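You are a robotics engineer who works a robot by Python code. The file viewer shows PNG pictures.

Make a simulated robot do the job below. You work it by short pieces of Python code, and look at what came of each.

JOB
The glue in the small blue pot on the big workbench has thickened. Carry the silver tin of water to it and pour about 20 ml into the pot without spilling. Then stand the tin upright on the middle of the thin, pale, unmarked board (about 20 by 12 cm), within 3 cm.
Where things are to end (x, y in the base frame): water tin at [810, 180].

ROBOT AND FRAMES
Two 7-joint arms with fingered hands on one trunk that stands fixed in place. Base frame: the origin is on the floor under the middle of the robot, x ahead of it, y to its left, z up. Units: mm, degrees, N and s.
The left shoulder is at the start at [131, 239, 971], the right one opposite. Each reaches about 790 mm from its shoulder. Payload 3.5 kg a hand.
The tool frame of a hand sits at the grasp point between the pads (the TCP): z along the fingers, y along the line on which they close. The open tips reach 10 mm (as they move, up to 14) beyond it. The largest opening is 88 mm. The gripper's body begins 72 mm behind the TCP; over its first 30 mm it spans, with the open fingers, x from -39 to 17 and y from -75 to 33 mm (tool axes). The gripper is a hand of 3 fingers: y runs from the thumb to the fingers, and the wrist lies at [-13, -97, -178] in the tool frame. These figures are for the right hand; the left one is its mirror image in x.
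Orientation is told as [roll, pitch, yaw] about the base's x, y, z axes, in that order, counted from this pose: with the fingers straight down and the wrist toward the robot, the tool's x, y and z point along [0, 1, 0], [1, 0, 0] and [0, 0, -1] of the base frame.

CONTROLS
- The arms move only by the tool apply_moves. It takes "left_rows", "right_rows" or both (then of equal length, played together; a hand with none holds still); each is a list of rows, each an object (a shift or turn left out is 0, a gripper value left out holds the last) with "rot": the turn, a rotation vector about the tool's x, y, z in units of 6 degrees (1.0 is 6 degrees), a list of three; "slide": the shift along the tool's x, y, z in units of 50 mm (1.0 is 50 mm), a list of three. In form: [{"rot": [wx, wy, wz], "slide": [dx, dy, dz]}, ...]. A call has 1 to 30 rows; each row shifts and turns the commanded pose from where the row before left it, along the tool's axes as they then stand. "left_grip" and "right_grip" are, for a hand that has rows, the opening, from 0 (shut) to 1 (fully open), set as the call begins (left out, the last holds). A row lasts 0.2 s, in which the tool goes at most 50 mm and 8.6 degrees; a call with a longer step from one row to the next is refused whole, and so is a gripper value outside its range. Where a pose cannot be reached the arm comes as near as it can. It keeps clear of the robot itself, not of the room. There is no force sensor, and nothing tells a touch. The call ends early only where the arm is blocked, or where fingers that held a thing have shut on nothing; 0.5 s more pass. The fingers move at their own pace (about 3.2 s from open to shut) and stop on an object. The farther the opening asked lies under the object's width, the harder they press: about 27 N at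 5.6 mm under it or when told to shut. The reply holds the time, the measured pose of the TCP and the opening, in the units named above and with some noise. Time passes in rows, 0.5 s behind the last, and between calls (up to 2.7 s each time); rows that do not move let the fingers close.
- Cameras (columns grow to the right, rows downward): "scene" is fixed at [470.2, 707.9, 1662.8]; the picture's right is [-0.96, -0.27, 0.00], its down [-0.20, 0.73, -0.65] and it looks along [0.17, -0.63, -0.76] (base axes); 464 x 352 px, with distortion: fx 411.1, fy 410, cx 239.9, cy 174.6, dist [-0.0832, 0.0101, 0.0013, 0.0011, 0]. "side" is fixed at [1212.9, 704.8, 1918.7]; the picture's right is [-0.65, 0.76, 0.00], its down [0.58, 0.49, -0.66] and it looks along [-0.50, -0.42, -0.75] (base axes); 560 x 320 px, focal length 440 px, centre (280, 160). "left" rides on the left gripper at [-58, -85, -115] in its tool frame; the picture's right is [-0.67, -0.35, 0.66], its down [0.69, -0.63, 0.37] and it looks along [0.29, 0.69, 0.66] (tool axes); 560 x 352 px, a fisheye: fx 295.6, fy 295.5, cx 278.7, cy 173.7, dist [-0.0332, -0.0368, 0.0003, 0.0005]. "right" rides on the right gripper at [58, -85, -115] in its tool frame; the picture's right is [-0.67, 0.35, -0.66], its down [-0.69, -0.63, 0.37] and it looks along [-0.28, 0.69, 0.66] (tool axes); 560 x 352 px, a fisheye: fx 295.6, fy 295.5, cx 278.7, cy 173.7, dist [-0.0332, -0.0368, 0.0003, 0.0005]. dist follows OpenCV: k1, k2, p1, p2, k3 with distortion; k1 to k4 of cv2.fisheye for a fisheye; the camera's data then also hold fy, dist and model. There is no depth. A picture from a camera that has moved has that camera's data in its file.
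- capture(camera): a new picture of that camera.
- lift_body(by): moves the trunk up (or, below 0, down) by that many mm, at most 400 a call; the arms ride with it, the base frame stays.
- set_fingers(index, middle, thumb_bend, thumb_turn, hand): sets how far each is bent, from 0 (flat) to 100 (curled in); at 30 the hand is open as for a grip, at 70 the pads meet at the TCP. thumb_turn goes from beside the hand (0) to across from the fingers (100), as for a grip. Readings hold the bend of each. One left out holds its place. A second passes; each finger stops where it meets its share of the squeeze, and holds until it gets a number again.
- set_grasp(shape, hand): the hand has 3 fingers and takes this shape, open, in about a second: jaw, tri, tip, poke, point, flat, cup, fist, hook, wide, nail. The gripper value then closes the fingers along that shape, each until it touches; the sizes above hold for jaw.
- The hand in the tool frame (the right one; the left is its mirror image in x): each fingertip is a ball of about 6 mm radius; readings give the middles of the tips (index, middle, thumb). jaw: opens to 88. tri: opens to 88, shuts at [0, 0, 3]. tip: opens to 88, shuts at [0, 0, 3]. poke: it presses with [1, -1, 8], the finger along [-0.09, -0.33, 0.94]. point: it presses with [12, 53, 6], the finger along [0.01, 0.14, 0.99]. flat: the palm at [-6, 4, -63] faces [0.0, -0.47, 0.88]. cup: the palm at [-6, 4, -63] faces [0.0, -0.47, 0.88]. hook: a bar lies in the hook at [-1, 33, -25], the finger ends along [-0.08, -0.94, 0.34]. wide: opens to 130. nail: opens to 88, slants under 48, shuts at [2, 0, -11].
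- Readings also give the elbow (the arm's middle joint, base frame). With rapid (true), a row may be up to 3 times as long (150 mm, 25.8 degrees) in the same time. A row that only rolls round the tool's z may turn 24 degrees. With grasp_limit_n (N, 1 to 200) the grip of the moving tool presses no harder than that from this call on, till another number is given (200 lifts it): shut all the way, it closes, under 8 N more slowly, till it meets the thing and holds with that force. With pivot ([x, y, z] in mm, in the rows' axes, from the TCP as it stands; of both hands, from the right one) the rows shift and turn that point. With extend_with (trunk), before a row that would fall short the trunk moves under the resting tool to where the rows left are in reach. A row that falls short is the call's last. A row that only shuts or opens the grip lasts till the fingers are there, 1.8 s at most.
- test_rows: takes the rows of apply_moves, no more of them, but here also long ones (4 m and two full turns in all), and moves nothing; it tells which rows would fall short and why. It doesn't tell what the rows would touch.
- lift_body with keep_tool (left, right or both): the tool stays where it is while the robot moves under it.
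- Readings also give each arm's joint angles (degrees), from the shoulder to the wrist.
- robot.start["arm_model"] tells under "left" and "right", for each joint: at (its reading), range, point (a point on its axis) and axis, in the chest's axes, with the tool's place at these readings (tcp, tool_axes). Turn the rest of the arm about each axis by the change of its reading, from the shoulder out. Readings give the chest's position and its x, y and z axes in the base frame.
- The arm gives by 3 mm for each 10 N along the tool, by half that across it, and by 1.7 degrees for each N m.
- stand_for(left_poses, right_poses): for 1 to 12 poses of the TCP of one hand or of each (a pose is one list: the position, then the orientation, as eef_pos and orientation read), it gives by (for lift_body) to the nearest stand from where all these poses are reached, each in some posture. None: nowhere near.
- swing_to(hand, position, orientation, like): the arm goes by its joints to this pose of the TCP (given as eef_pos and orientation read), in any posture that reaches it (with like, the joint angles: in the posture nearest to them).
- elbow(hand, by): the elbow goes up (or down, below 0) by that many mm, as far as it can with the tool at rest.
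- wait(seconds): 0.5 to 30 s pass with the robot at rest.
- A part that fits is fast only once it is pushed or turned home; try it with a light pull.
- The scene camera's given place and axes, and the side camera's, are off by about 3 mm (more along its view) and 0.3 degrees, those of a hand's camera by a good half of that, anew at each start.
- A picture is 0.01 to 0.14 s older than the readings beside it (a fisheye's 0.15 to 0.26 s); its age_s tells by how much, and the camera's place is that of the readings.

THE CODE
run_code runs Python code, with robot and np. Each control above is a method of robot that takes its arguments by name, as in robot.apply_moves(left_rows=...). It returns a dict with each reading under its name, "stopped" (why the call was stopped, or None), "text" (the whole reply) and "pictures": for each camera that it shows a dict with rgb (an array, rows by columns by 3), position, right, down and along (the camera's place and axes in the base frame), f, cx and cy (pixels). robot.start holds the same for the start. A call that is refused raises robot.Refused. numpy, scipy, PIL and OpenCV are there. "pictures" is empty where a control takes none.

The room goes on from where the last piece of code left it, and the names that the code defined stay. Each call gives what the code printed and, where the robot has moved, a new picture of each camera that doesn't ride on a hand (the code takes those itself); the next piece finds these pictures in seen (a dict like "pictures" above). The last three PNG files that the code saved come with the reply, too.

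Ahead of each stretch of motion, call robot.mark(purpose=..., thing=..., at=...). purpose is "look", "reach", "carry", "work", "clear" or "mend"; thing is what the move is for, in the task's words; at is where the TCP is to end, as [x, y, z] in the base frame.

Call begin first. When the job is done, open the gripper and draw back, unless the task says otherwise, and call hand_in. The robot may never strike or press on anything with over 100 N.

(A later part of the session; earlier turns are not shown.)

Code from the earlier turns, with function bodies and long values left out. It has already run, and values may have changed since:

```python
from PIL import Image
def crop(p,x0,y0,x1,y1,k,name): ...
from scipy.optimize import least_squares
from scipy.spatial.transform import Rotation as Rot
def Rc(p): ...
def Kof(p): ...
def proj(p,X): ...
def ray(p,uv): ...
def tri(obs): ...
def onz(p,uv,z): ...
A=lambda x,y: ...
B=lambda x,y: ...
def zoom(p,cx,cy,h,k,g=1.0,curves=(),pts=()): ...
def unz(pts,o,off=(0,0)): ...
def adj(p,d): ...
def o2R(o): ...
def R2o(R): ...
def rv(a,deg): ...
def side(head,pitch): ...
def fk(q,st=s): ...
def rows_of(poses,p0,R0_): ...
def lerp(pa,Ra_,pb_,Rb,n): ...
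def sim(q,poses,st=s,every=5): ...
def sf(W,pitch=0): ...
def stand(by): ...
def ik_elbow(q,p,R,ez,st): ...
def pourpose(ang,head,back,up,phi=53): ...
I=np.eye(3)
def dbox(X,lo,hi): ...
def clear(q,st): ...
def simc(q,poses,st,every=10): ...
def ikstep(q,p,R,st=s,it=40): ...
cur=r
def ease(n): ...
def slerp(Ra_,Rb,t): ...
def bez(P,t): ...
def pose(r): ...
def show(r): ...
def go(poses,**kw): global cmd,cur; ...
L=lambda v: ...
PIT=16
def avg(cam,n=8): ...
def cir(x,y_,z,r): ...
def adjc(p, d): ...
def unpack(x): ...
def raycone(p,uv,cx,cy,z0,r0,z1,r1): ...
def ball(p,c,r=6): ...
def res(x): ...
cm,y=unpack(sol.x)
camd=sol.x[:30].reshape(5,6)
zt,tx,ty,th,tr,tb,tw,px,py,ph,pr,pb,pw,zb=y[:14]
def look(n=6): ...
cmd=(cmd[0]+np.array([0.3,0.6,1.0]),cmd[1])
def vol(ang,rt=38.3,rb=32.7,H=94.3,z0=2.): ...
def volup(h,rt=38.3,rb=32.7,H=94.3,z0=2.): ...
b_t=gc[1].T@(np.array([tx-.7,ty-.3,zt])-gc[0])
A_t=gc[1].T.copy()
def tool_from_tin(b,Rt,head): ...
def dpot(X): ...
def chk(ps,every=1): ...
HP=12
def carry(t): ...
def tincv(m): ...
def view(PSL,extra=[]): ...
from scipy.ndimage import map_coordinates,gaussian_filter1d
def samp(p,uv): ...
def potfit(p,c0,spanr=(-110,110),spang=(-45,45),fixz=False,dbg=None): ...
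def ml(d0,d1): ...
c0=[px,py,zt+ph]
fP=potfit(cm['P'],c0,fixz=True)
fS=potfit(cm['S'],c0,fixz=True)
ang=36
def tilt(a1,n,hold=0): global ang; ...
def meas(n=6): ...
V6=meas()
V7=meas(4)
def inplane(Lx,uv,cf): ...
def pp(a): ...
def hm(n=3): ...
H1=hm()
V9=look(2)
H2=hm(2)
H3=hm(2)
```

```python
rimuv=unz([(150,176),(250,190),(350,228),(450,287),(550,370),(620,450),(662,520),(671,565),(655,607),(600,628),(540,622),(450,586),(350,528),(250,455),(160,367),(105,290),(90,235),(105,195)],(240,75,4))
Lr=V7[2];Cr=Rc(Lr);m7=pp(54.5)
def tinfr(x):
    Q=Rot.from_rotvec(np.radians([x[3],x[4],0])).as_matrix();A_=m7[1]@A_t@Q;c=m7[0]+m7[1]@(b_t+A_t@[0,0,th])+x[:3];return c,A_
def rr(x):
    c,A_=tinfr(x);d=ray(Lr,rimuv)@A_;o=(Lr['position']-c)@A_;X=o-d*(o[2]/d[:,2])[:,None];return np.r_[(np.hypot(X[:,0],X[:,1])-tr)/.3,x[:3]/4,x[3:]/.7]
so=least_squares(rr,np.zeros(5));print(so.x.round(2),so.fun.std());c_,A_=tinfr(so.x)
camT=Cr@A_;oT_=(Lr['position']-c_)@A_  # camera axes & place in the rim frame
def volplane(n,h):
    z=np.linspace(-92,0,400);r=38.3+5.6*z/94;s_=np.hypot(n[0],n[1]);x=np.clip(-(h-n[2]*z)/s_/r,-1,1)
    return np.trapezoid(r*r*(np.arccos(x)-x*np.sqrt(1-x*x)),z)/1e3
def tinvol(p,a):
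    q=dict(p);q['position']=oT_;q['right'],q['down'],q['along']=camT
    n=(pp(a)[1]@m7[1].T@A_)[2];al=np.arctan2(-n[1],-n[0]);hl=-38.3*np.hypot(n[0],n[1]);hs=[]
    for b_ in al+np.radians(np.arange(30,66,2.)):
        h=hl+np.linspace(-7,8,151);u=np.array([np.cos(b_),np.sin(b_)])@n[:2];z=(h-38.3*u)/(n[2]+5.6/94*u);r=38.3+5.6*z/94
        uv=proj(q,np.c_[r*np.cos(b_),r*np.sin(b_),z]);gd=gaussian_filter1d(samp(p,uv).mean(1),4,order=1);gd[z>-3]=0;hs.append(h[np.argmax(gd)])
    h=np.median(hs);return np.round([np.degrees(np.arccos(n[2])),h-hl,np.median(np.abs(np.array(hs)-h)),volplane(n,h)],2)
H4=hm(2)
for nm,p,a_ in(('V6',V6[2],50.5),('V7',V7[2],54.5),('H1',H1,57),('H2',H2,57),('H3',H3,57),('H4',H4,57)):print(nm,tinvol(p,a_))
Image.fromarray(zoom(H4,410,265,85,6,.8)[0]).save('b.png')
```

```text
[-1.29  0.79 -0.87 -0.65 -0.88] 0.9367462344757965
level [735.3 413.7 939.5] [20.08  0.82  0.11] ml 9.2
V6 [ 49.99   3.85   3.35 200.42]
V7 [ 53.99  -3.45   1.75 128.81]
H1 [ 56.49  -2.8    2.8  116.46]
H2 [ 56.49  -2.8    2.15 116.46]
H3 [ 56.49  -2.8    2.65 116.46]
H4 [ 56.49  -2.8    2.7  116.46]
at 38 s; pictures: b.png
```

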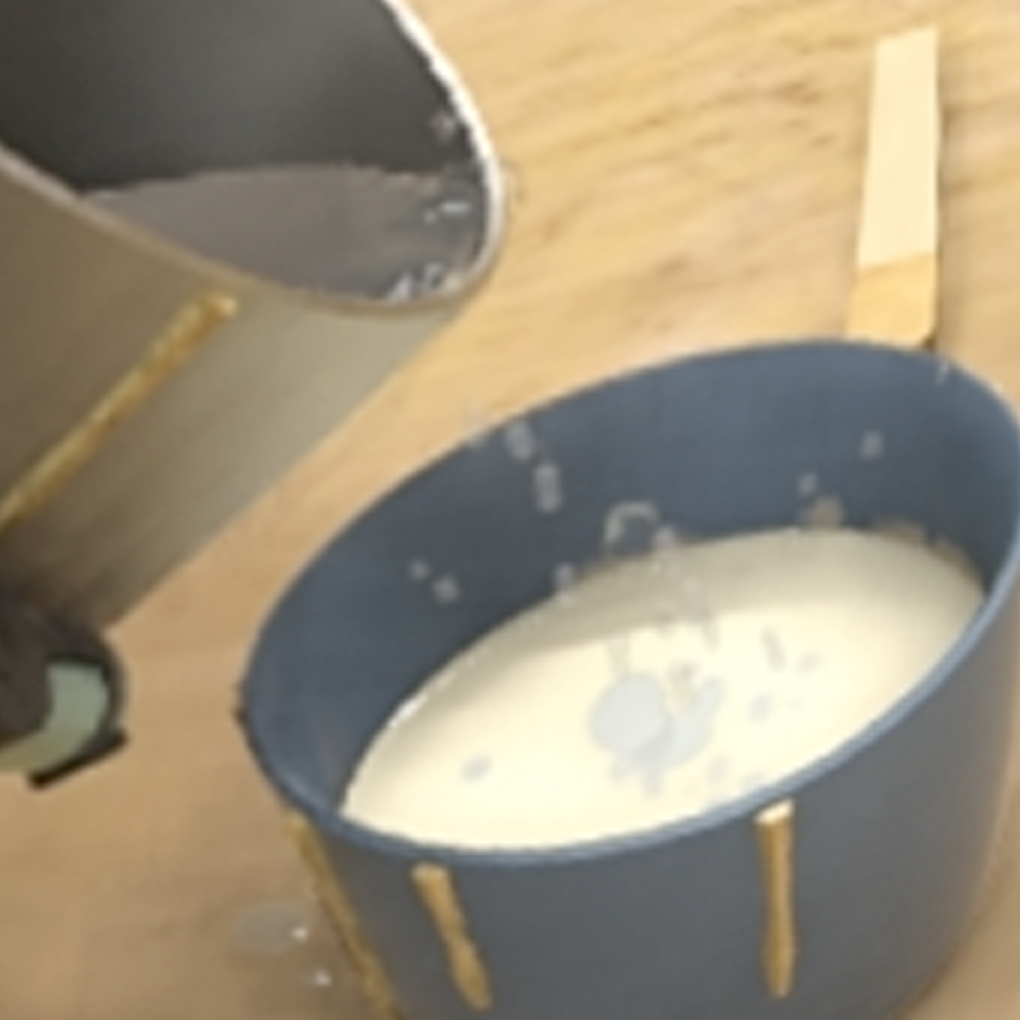

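```python
def pp(a): return pourpose(a,HP,np.interp(a,[57,58.5,62],[2,-5,-5]),np.interp(a,[57,58.5,62],[31.2,33,31]))
def pb_(a): return pourpose(a,HP,np.interp(a,[46,54,62],[0,-5,-5]),np.interp(a,[46,54,58.5,62],[47,39,33,31]))
chk([pp(x) for x in(58,59.2,60.5)]+[pb_(x) for x in(56,54,50,46)])
tilt(59.2,3);hist=[];Hs=[]
for i in range(14):
    p=adjc(avg('left',1),camd[2]);f=potfit(p,[px,py,zt+ph-2],(-100,100),(-45,45));v=ml(23.0,f[1]);hist.append((cur['time'],v));Hs.append(p)
    rate=3. if i==0 else np.clip((v-hist[max(0,i-2)][1])/(cur['time']-hist[max(0,i-2)][0]),.5,5)
    print(cur['time'],f[0].round(1),np.round(f[1:],2),round(v,1),round(rate,1))
    if v+rate*.9>=19.8:break
    if i>=2 and rate<1.3 and ang<60.5:
        ang+=.6;ps=[pp(ang)];cur=robot.apply_moves(left_rows=rows_of(ps,*cmd));cmd=ps[-1]
    else: cur=robot.wait(seconds=.5)
aend=ang
go([pb_(aend+(46-aend)*t) for t in(.15,.38,.62,.82,.95,1)]);ang=46
H5=hm(3)
Image.fromarray(np.hstack([zoom(p,410,265,85,3,.8)[0] for p in(Hs[0],Hs[len(Hs)//2],Hs[-1])])).save('a.png')
Image.fromarray(zoom(H5,410,265,85,6,.8)[0]).save('b.png')
```

```text
0 [694. 449. 988.] tilt 58.0 tin-pot 8.0 hand-pot 7.0 tin-z 28.0 hand-z 48.0
1 [696. 448. 989.] tilt 59.2 tin-pot 9.0 hand-pot 7.0 tin-z 30.0 hand-z 49.0
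2 [696. 447. 989.] tilt 60.5 tin-pot 9.0 hand-pot 7.0 tin-z 31.0 hand-z 49.0
3 [696. 448. 989.] tilt 56.0 tin-pot 9.0 hand-pot 9.0 tin-z 29.0 hand-z 50.0
4 [695. 448. 990.] tilt 54.0 tin-pot 9.0 hand-pot 10.0 tin-z 29.0 hand-z 52.0
5 [693. 450. 990.] tilt 50.0 tin-pot 10.0 hand-pot 11.0 tin-z 28.0 hand-z 53.0
6 [691. 452. 990.] tilt 46.0 tin-pot 11.0 hand-pot 13.0 tin-z 27.0 hand-z 55.0
stopped None
time 39.8
left_eef_pos [694.4, 447.0, 990.3]
left_orientation [-29.1, -43.3, 83.4]
left_finger_gap 70.7
left_bend [37.0, 38.0, 42.0, 99.0]
left_fingertips [[-5.1, 42.3, 2.4], [8.9, 40.9, 2.5], [0.3, -39.8, 3.5]]
left_joint angles [50.6, 18.4, 2.7, 61.1, -38.2, -78.7, 114.3]
left_elbow [289.6, 297.0, 987.6]
chest position [9.1, 0.7, 1173.1]
err [-1.6 -0.5  1.4] [-0.05 -0.27 -0.05] clr [ 90. 129.]
39.8 [735.8 414.6 939.9] [19.34  1.83  0.1 ] 11.6 3.0
40.8 [735.  413.4 940.5] [18.69  1.22  0.17] 13.7 2.1
41.8 [735.1 413.6 940.4] [18.51  1.37  0.17] 14.2 1.3
42.7 [734.9 413.4 940.5] [18.18  1.73  0.16] 15.3 0.9
43.5 [735.3 412.6 939.5] [17.99  1.06  0.16] 15.9 1.0
44.6 [735.8 412.9 939.4] [16.9   0.68  0.16] 19.5 2.2
stopped None
time 46.5
left_eef_pos [689.7, 450.1, 990.9]
left_orientation [-42.4, -35.3, 91.8]
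left_finger_gap 70.7
left_bend [37.0, 38.0, 42.0, 99.0]
left_fingertips [[-5.1, 42.3, 2.4], [8.9, 40.9, 2.5], [0.3, -39.8, 3.5]]
left_joint angles [47.8, 18.3, 5.0, 66.0, -35.5, -77.2, 122.2]
left_elbow [277.1, 300.7, 978.1]
chest position [8.7, -0.2, 1172.9]
err [-1.3 -1.8  0.8] [ 0.24 -0.26 -0.06] clr [ 85. 124.]
level [735.3 412.9 941. ] [15.59  0.6   0.12] ml 23.8
at 47 s; pictures: scene, side, a.png, b.png
```

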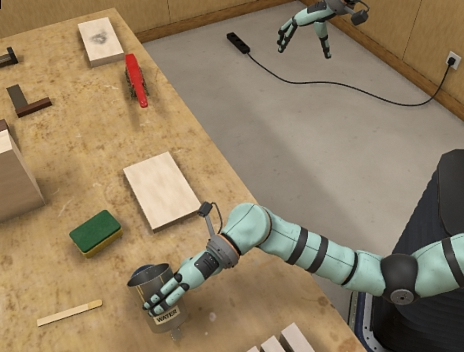

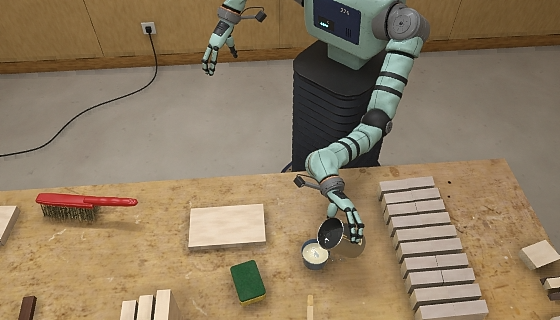

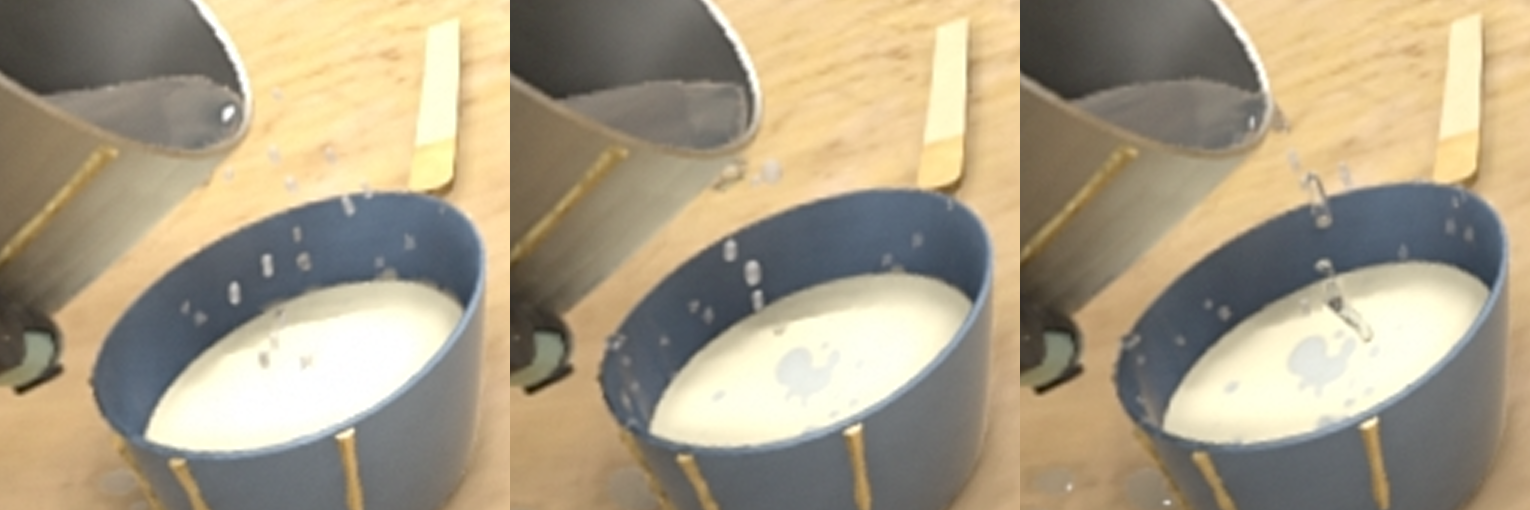

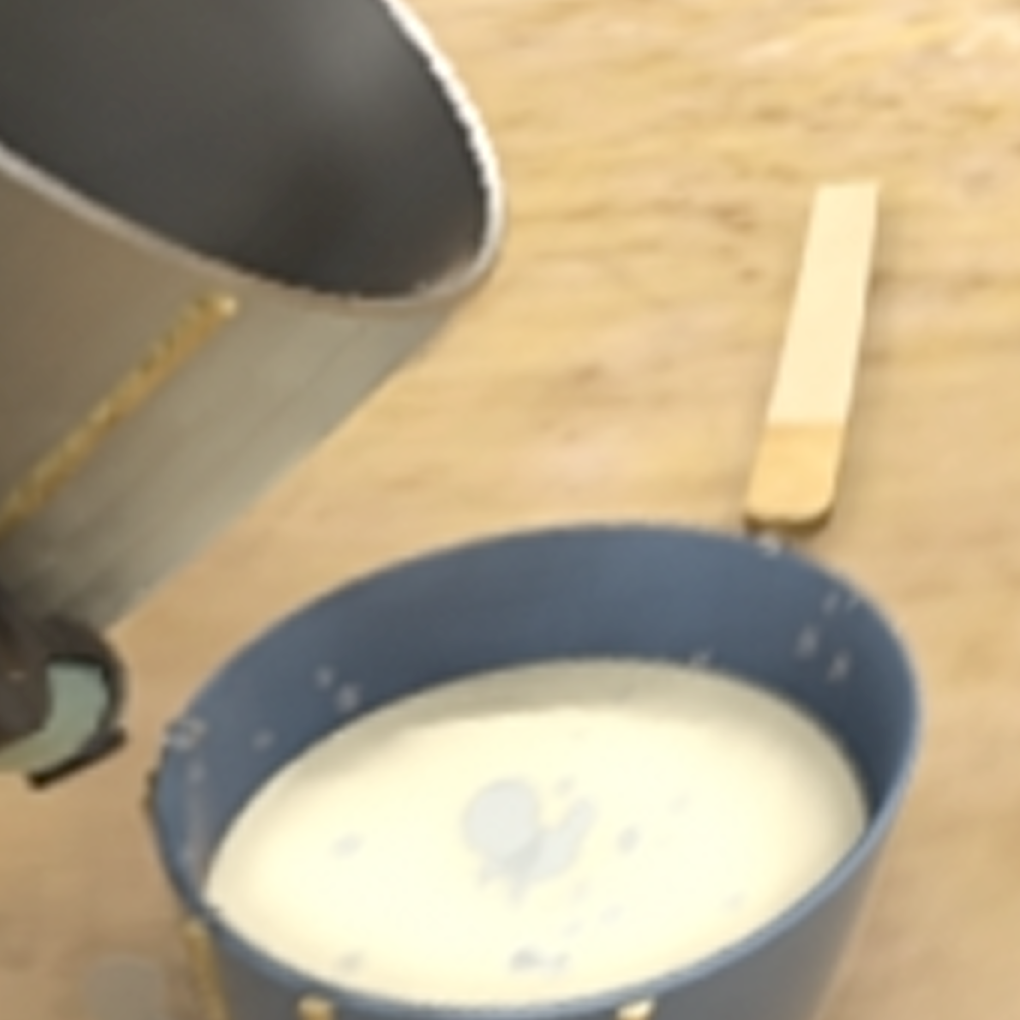

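```python
V10=meas(8);H6=hm(6)
Image.fromarray(np.hstack([zoom(p,*proj(p,[705,445,930])[0],h,k,.8)[0] for p,h,k in((V10[0],50,7),(V10[1],35,10))])).save('a.png')
Image.fromarray(V10[2]['rgb']).resize((1400,880),Image.BICUBIC).save('b.png')
HB=-30
c=tool_from_tin(np.array([810.5,178,zb]),I,HB);c1=(c[0]+[0,0,22],c[1])
st0=cmd
def back(t):
    a_=46*(1-np.clip(t/.42,0,1))**1.6;u=np.clip((t-.1)/.9,0,1);hd=HP+(HB-HP)*u
    aa_=np.radians(hd-53);Rt=rv([-np.sin(aa_),np.cos(aa_),0],a_)
    return bez([st0[0],st0[0]+[-12,8,85],c1[0]+[-40,70,70],c1[0]],t),Rt@side(hd,PIT)
path=[back(t) for t in ease(30)];chk(path,2)
simc(np.array(cur['left_joint angles']),path+[c],cur,6)
rws=rows_of(path,*cmd);print(max(np.linalg.norm(r_['rot'])*6 for r_ in rws),max(np.linalg.norm(r_['slide'])*50 for r_ in rws))
print(robot.test_rows(left_rows=rows_of(path[1::2]+[c,(c[0]-[0,0,4],c[1])],*cmd))['text'])
```

```text
scene [734.5 413.4 942.6] [9.53 2.44 0.3 ]
side [735.8 414.1 942.6] [13.58  0.67  0.5 ]
hand [735.  412.8 941.1] [15.46  0.12  0.09]
handz [738.6 416.  938. ] [16.03  0.08  0.24]
level [735.2 413.  941. ] [15.61  0.44  0.13] ml 23.7
0 [691. 452. 991.] tilt 45.4 tin-pot 11.0 hand-pot 14.0 tin-z 27.0 hand-z 56.0
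2 [690. 452. 997.] tilt 41.2 tin-pot 15.0 hand-pot 22.0 tin-z 33.0 hand-z 64.0
4 [ 690.  450. 1007.] tilt 33.7 tin-pot 17.0 hand-pot 36.0 tin-z 43.0 hand-z 78.0
6 [ 692.  444. 1020.] tilt 24.3 tin-pot 15.0 hand-pot 53.0 tin-z 56.0 hand-z 95.0
8 [ 696.  430. 1032.] tilt 14.5 tin-pot 29.0 hand-pot 71.0 tin-z 71.0 hand-z 113.0
10 [ 704.  409. 1042.] tilt 5.8 tin-pot 43.0 hand-pot 86.0 tin-z 85.0 hand-z 126.0
12 [ 716.  379. 1048.] tilt 0.3 tin-pot 52.0 hand-pot 88.0 tin-z 94.0 hand-z 129.0
14 [ 731.  345. 1050.] tilt 0.0 tin-pot 54.0 hand-pot 90.0 tin-z 96.0 hand-z 131.0
16 [ 748.  308. 1047.] tilt 0.0 tin-pot 63.0 hand-pot 90.0 tin-z 93.0 hand-z 128.0
18 [ 764.  273. 1040.] tilt 0.0 tin-pot 87.0 hand-pot 98.0 tin-z 86.0 hand-z 121.0
20 [ 779.  241. 1030.] tilt 0.0 tin-pot 114.0 hand-pot 109.0 tin-z 76.0 hand-z 111.0
22 [ 791.  216. 1018.] tilt 0.0 tin-pot 138.0 hand-pot 124.0 tin-z 65.0 hand-z 99.0
24 [ 801.  197. 1007.] tilt 0.0 tin-pot 157.0 hand-pot 134.0 tin-z 54.0 hand-z 88.0
26 [807. 186. 999.] tilt 0.0 tin-pot 169.0 hand-pot 139.0 tin-z 45.0 hand-z 80.0
28 [810. 180. 994.] tilt 0.0 tin-pot 175.0 hand-pot 142.0 tin-z 40.0 hand-z 75.0
29 [810. 180. 993.] tilt 0.0 tin-pot 176.0 hand-pot 143.0 tin-z 39.0 hand-z 74.0
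[ 48.  17.  10.  70. -33. -75. 129.] 0.0 E [281. 293. 975.] W [ 556.  303. 1059.] clr [ 86. 122.]
[ 47.  13.  14.  79. -21. -64. 133.] 0.0 E [275. 279. 966.] W [ 537.  296. 1083.] clr [ 92. 128.]
[ 52.  11.   7.  71. -17. -56. 132.] 0.0 E [294. 256. 983.] W [ 563.  237. 1080.] clr [103. 149.]
[ 59.  10.   1.  53. -20. -40. 133.] 0.0 E [ 316.  238. 1011.] W [ 597.  192. 1050.] clr [117. 184.]
[ 63.  10.  -2.  41. -24. -30. 135.] 0.0 E [ 327.  230. 1030.] W [ 611.  183. 1030.] clr [116. 202.]
[ 63.   9.  -2.  36. -32. -26. 141.] 0.0 E [ 328.  227. 1031.] W [ 611.  183. 1008.] clr [ 94. 207.]
5.261670158294419 20.33312689303188
every row is in reach
left fingertips at the last pose, as now bent (base frame): [[834.0, 214.0, 972.0], [830.0, 215.0, 958.0], [792.0, 143.0, 966.0]]
at 47 s; pictures: scene, side, a.png, b.png
```

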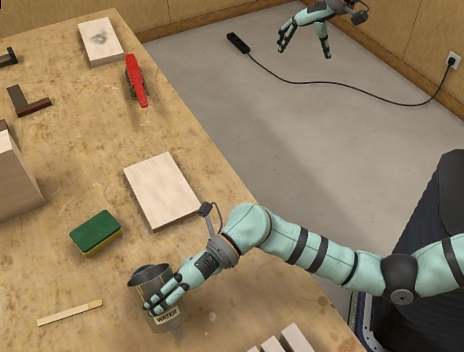

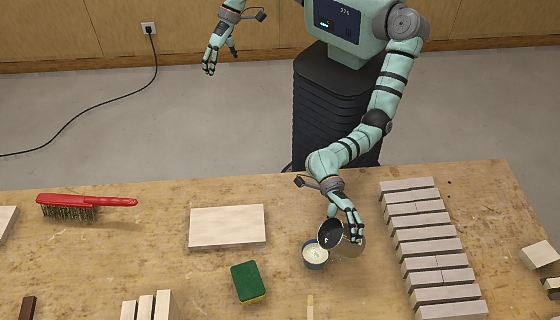

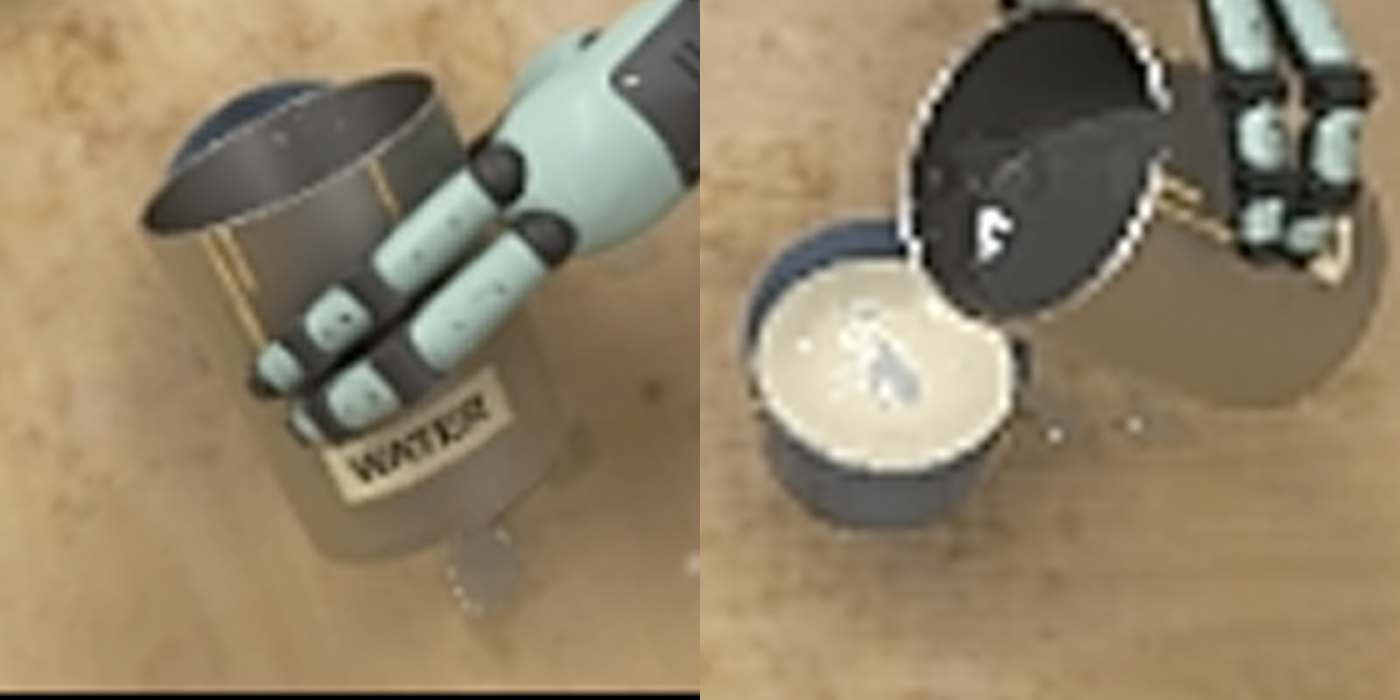

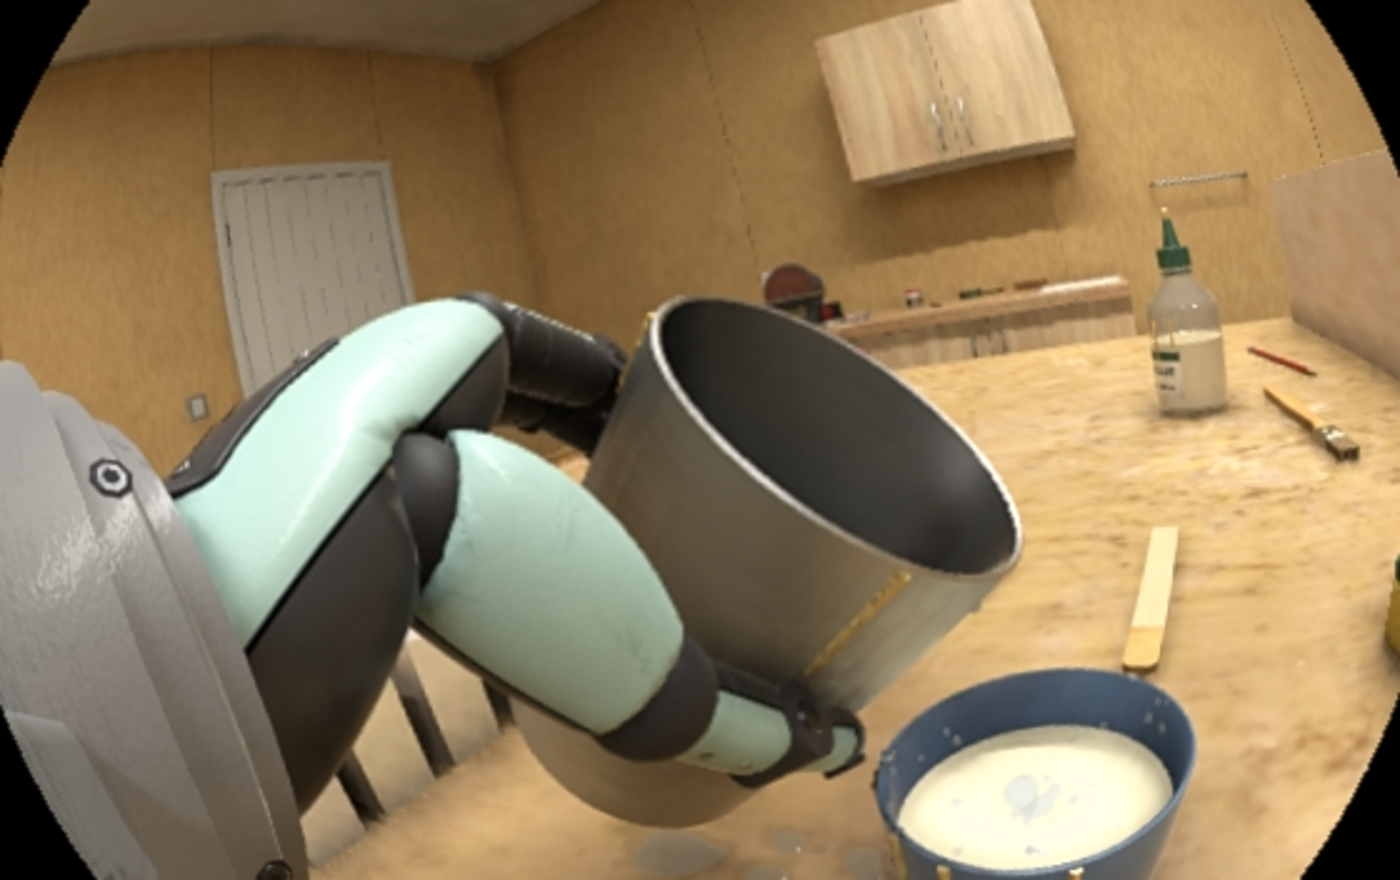

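```python
c1=(c[0]+[0,0,10],c[1])
def back(t):
    a_=46*(1-np.clip(t/.42,0,1))**1.6;u=np.clip((t-.1)/.9,0,1);hd=HP+(HB-HP)*u
    aa_=np.radians(hd-53);Rt=rv([-np.sin(aa_),np.cos(aa_),0],a_)
    return bez([st0[0],st0[0]+[-14,10,88],c1[0]+[-25,45,65],c1[0]],t),Rt@side(hd,PIT)
path=[back(t) for t in ease(30)];chk(path[:14],1)
robot.mark(purpose='carry',thing='water tin to the middle of the pale board',at=L(c[0]))
go(path)
V11=look(8);m=pose(cur);bcs=np.c_[y[14:22].reshape(4,2),[zb]*4]
cv=tincv(m)+[(np.vstack([np.linspace(bcs[i],bcs[i-1],30) for i in range(4)]),(0,255,0))]
Image.fromarray(np.hstack([zoom(p,*proj(p,[810,178,950])[0],h,k,.8,cv)[0] for p,h,k in((V11[0],50,7),(V11[1],50,7))])).save('a.png')
Image.fromarray(zoom(V11[2],330,190,170,3,.8,cv)[0]).save('b.png');print(m[0]+m[1]@b_t,m[1]@A_t[:,2])
```

```text
0 [691. 452. 991.] tilt 45.4 tin-pot 11.0 hand-pot 14.0 tin-z 27.0 hand-z 56.0
1 [691. 452. 993.] tilt 43.8 tin-pot 13.0 hand-pot 17.0 tin-z 30.0 hand-z 59.0
2 [690. 452. 997.] tilt 41.2 tin-pot 15.0 hand-pot 22.0 tin-z 33.0 hand-z 64.0
3 [ 690.  452. 1002.] tilt 37.8 tin-pot 17.0 hand-pot 28.0 tin-z 37.0 hand-z 70.0
4 [ 690.  450. 1008.] tilt 33.7 tin-pot 17.0 hand-pot 36.0 tin-z 43.0 hand-z 78.0
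5 [ 690.  447. 1014.] tilt 29.2 tin-pot 15.0 hand-pot 44.0 tin-z 49.0 hand-z 86.0
6 [ 692.  443. 1020.] tilt 24.3 tin-pot 15.0 hand-pot 53.0 tin-z 56.0 hand-z 95.0
7 [ 694.  437. 1026.] tilt 19.4 tin-pot 21.0 hand-pot 62.0 tin-z 63.0 hand-z 104.0
8 [ 697.  428. 1031.] tilt 14.5 tin-pot 28.0 hand-pot 70.0 tin-z 70.0 hand-z 112.0
9 [ 701.  417. 1036.] tilt 9.9 tin-pot 35.0 hand-pot 78.0 tin-z 77.0 hand-z 119.0
10 [ 706.  405. 1039.] tilt 5.8 tin-pot 40.0 hand-pot 83.0 tin-z 82.0 hand-z 123.0
11 [ 713.  390. 1042.] tilt 2.5 tin-pot 45.0 hand-pot 84.0 tin-z 87.0 hand-z 124.0
12 [ 720.  373. 1044.] tilt 0.3 tin-pot 48.0 hand-pot 84.0 tin-z 90.0 hand-z 125.0
13 [ 728.  355. 1044.] tilt 0.0 tin-pot 48.0 hand-pot 84.0 tin-z 90.0 hand-z 125.0
stopped None
time 54.5
left_eef_pos [809.5, 179.4, 982.2]
left_orientation [-74.0, -0.2, 60.4]
left_finger_gap 67.0
left_bend [37.0, 38.0, 45.0, 99.0]
left_fingertips [[-5.1, 42.3, 2.4], [10.2, 41.1, 2.7], [0.0, -39.9, 2.1]]
left_joint angles [61.6, 10.7, -6.1, 43.1, -24.0, -32.0, 139.9]
left_elbow [325.6, 240.1, 1020.4]
chest position [9.0, -0.3, 1172.9]
err [-0.9 -0.2  1.3] [ 0.17 -0.1   0.4 ] clr [109. 202.]
[809.70085386 177.95061972 929.91999143] [-0.00172418 -0.0030351   0.99999391]
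at 55 s; pictures: scene, side, a.png, b.png
```

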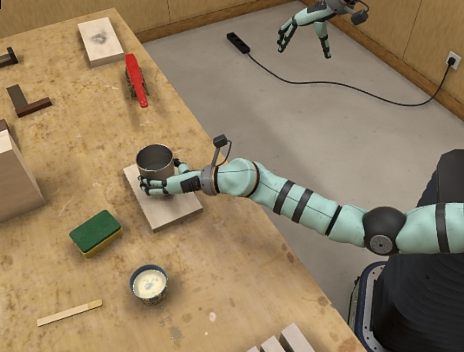

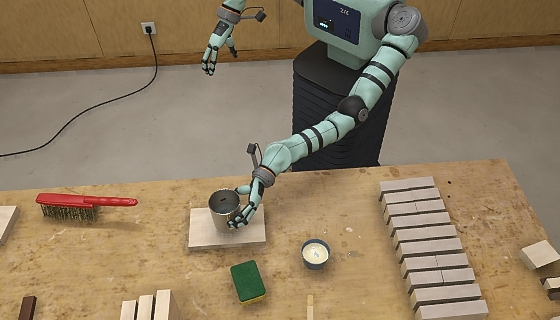

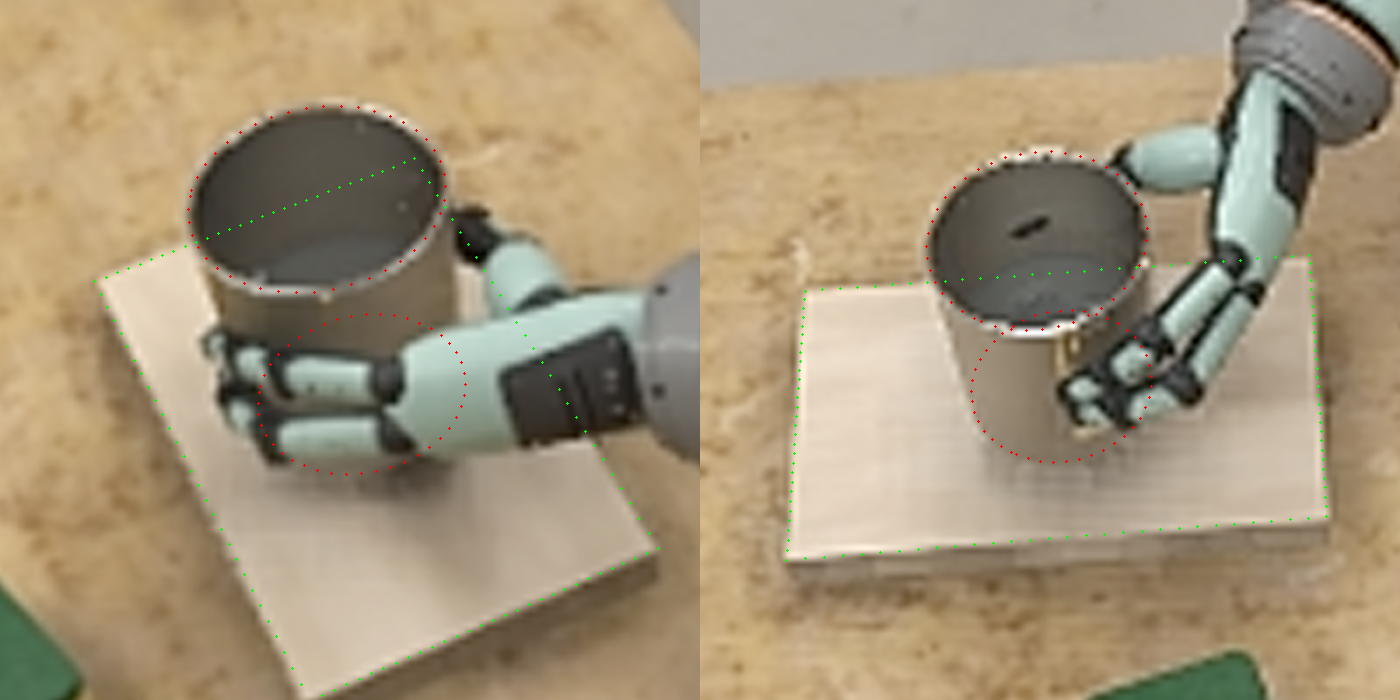

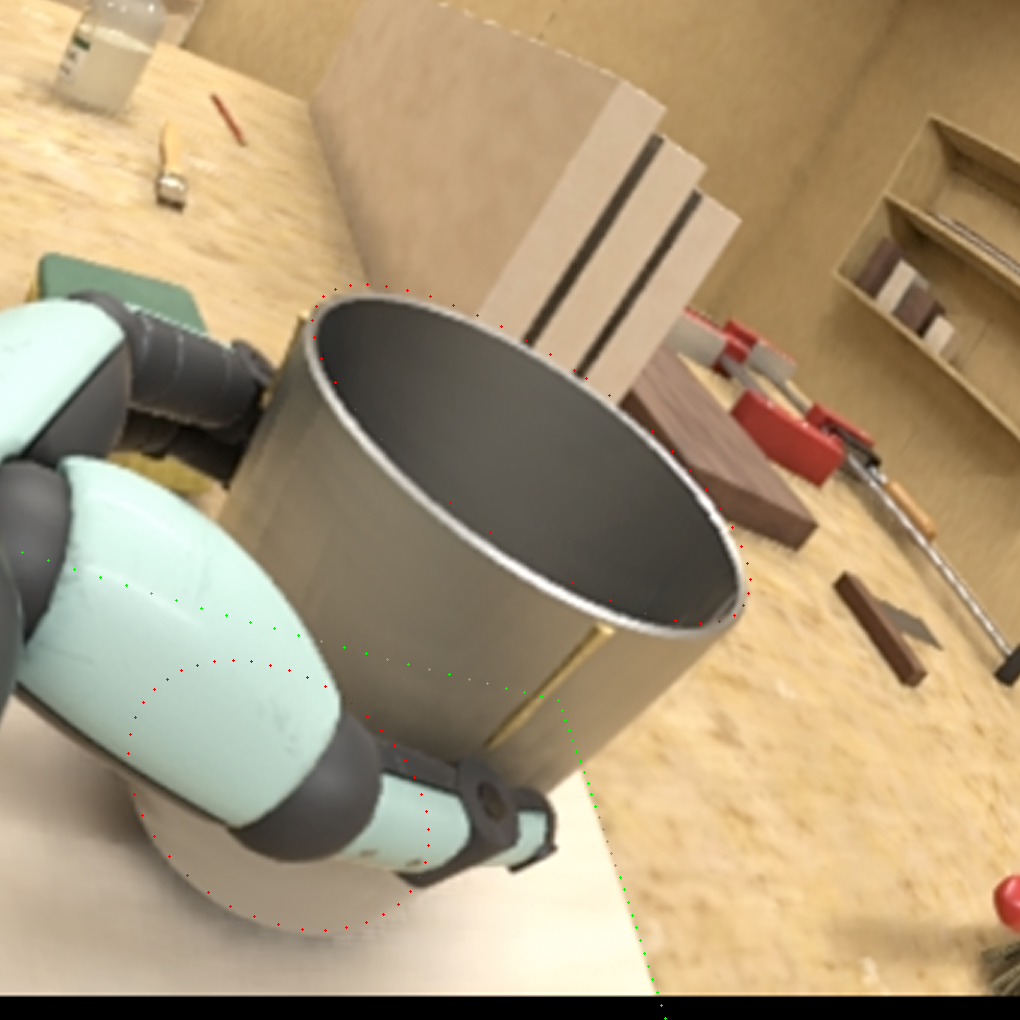

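```python
for p_,f0 in((V11[0],fP),(V11[1],fS)):
    f=potfit(p_,c0,fixz=True);print(f,ml(f0[1],f[1]))
dn=(cmd[0]+[0.5,0,-12.3],cmd[1])
robot.mark(purpose='carry',thing='water tin to the middle of the pale board',at=L(dn[0]))
go([(cmd[0]+(dn[0]-cmd[0])*t,cmd[1]) for t in ease(6)])
V12=look(6);m=pose(cur)
cv=tincv(m)+[(np.vstack([np.linspace(bcs[i],bcs[i-1],30) for i in range(4)]),(0,255,0))]
Image.fromarray(np.hstack([zoom(p,*proj(p,[810,178,950])[0],h,k,.8,cv)[0] for p,h,k in((V12[0],50,7),(V12[1],50,7))])).save('a.png')
Image.fromarray(zoom(V12[2],330,190,170,3,.8)[0]).save('b.png');print(m[0]+m[1]@b_t,m[1]@A_t[:,2])
```

```text
(array([734.52459108, 413.95437119, 942.62947502]), np.float64(14.196082437497344), np.float64(0.4380531308845977), np.float64(0.3850380070191406)) 23.147167488170133
(array([735.6887129 , 413.74127476, 942.62947502]), np.float64(13.743284627418994), np.float64(0.7091954782270791), np.float64(0.37242666503347266)) 25.468721980725622
stopped None
time 56.1
left_eef_pos [809.9, 180.5, 971.4]
left_orientation [-74.0, -0.5, 60.4]
left_finger_gap 66.7
left_bend [37.0, 38.0, 46.0, 98.0]
left_fingertips [[-6.4, 41.6, 2.8], [9.2, 41.0, 2.7], [-0.4, -38.5, 1.9]]
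left_joint angles [62.3, 10.3, -5.9, 39.1, -29.4, -28.9, 143.7]
left_elbow [324.2, 232.3, 1027.7]
chest position [8.6, 0.1, 1172.3]
err [-1.   0.9  2.8] [ 0.43 -0.25  0.4 ] clr [ 96. 202.]
[810.23607151 179.28864583 919.11462901] [-0.0043104  -0.00758768  0.99996192]
at 56 s; pictures: scene, side, a.png, b.png
```

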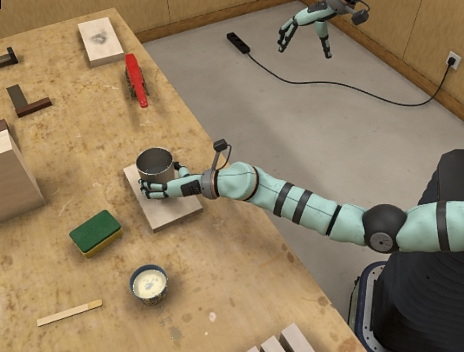

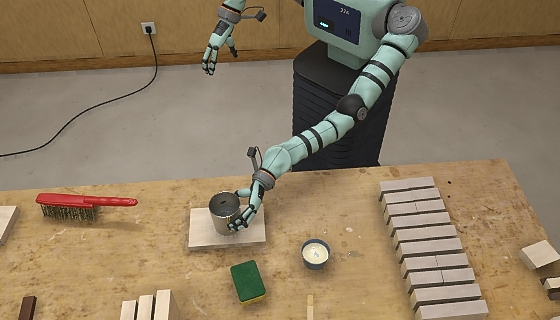

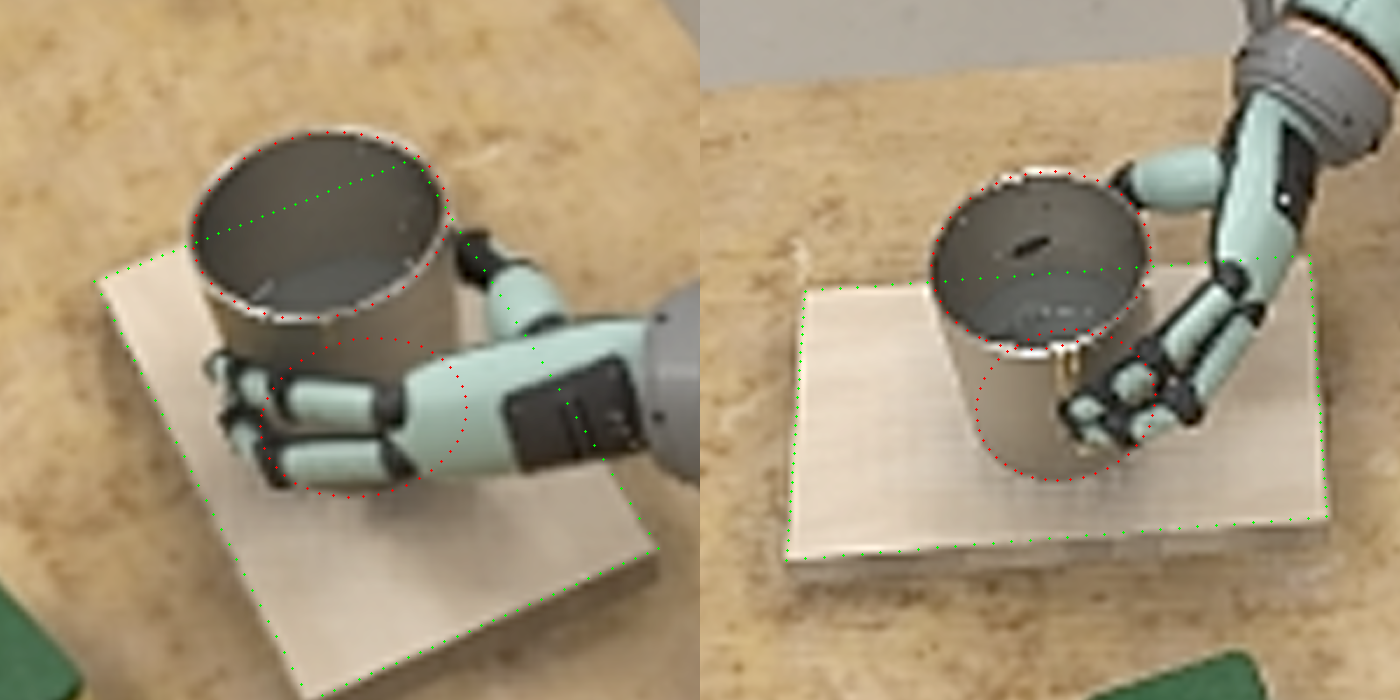

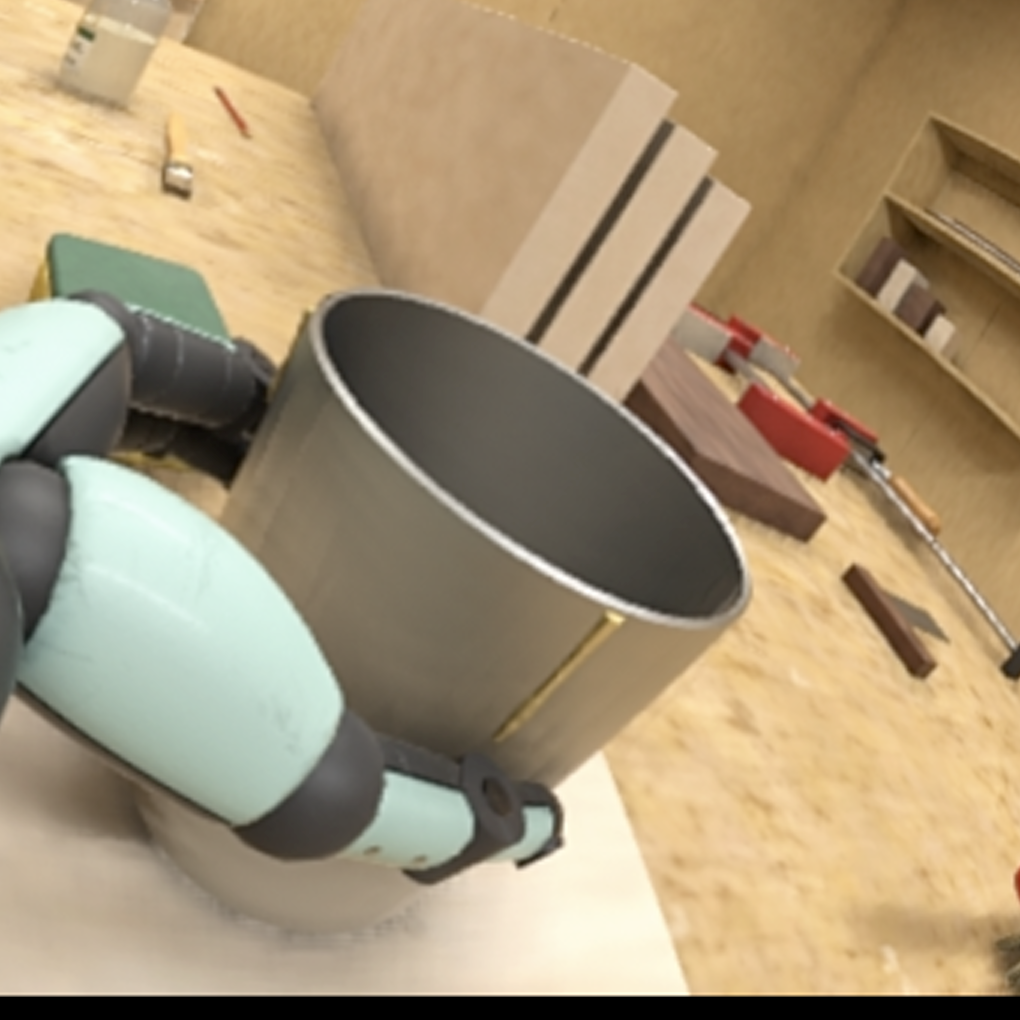

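```python
zt_=cmd[1][:,2];end=cmd[0]-170*zt_+[0,0,55]
robot.mark(purpose='clear',thing='water tin',at=L(end))
go([cmd],left_grip=1.0)
if cur['left_finger_gap']>84:
    path=[(bez([cmd[0],cmd[0]-110*zt_,end],t),cmd[1]) for t in ease(13)]
    simc(np.array(cur['left_joint angles']),path,cur,13)
    go(path)
V13=look(10)
Image.fromarray(np.hstack([zoom(p,*proj(p,[810,178,950])[0],h,k,.8)[0] for p,h,k in((V13[0],50,7),(V13[1],50,7))])).save('a.png')
Image.fromarray(np.hstack([zoom(p,*proj(p,[705,445,915])[0],h,k,.8)[0] for p,h,k in((V13[0],50,7),(V13[1],50,7))])).save('b.png')
Image.fromarray(V13[2]['rgb']).resize((1120,704),Image.BICUBIC).save('c.png')
```

```text
stopped None
time 57.7
left_eef_pos [810.7, 179.5, 968.9]
left_orientation [-74.0, -0.3, 60.4]
left_finger_gap 79.3
left_bend [32.0, 30.0, 36.0, 98.0]
left_fingertips [[-5.5, 48.9, 2.8], [9.3, 50.3, 3.1], [-1.1, -50.8, 0.8]]
left_joint angles [62.2, 10.2, -5.9, 39.2, -29.2, -29.0, 143.6]
left_elbow [324.2, 232.3, 1027.7]
chest position [7.9, -0.2, 1173.5]
err [-0.2 -0.1  0.3] [ 0.26 -0.15  0.4 ] clr [ 96. 204.]
at 64 s; pictures: scene, side, a.png, b.png, c.png
```

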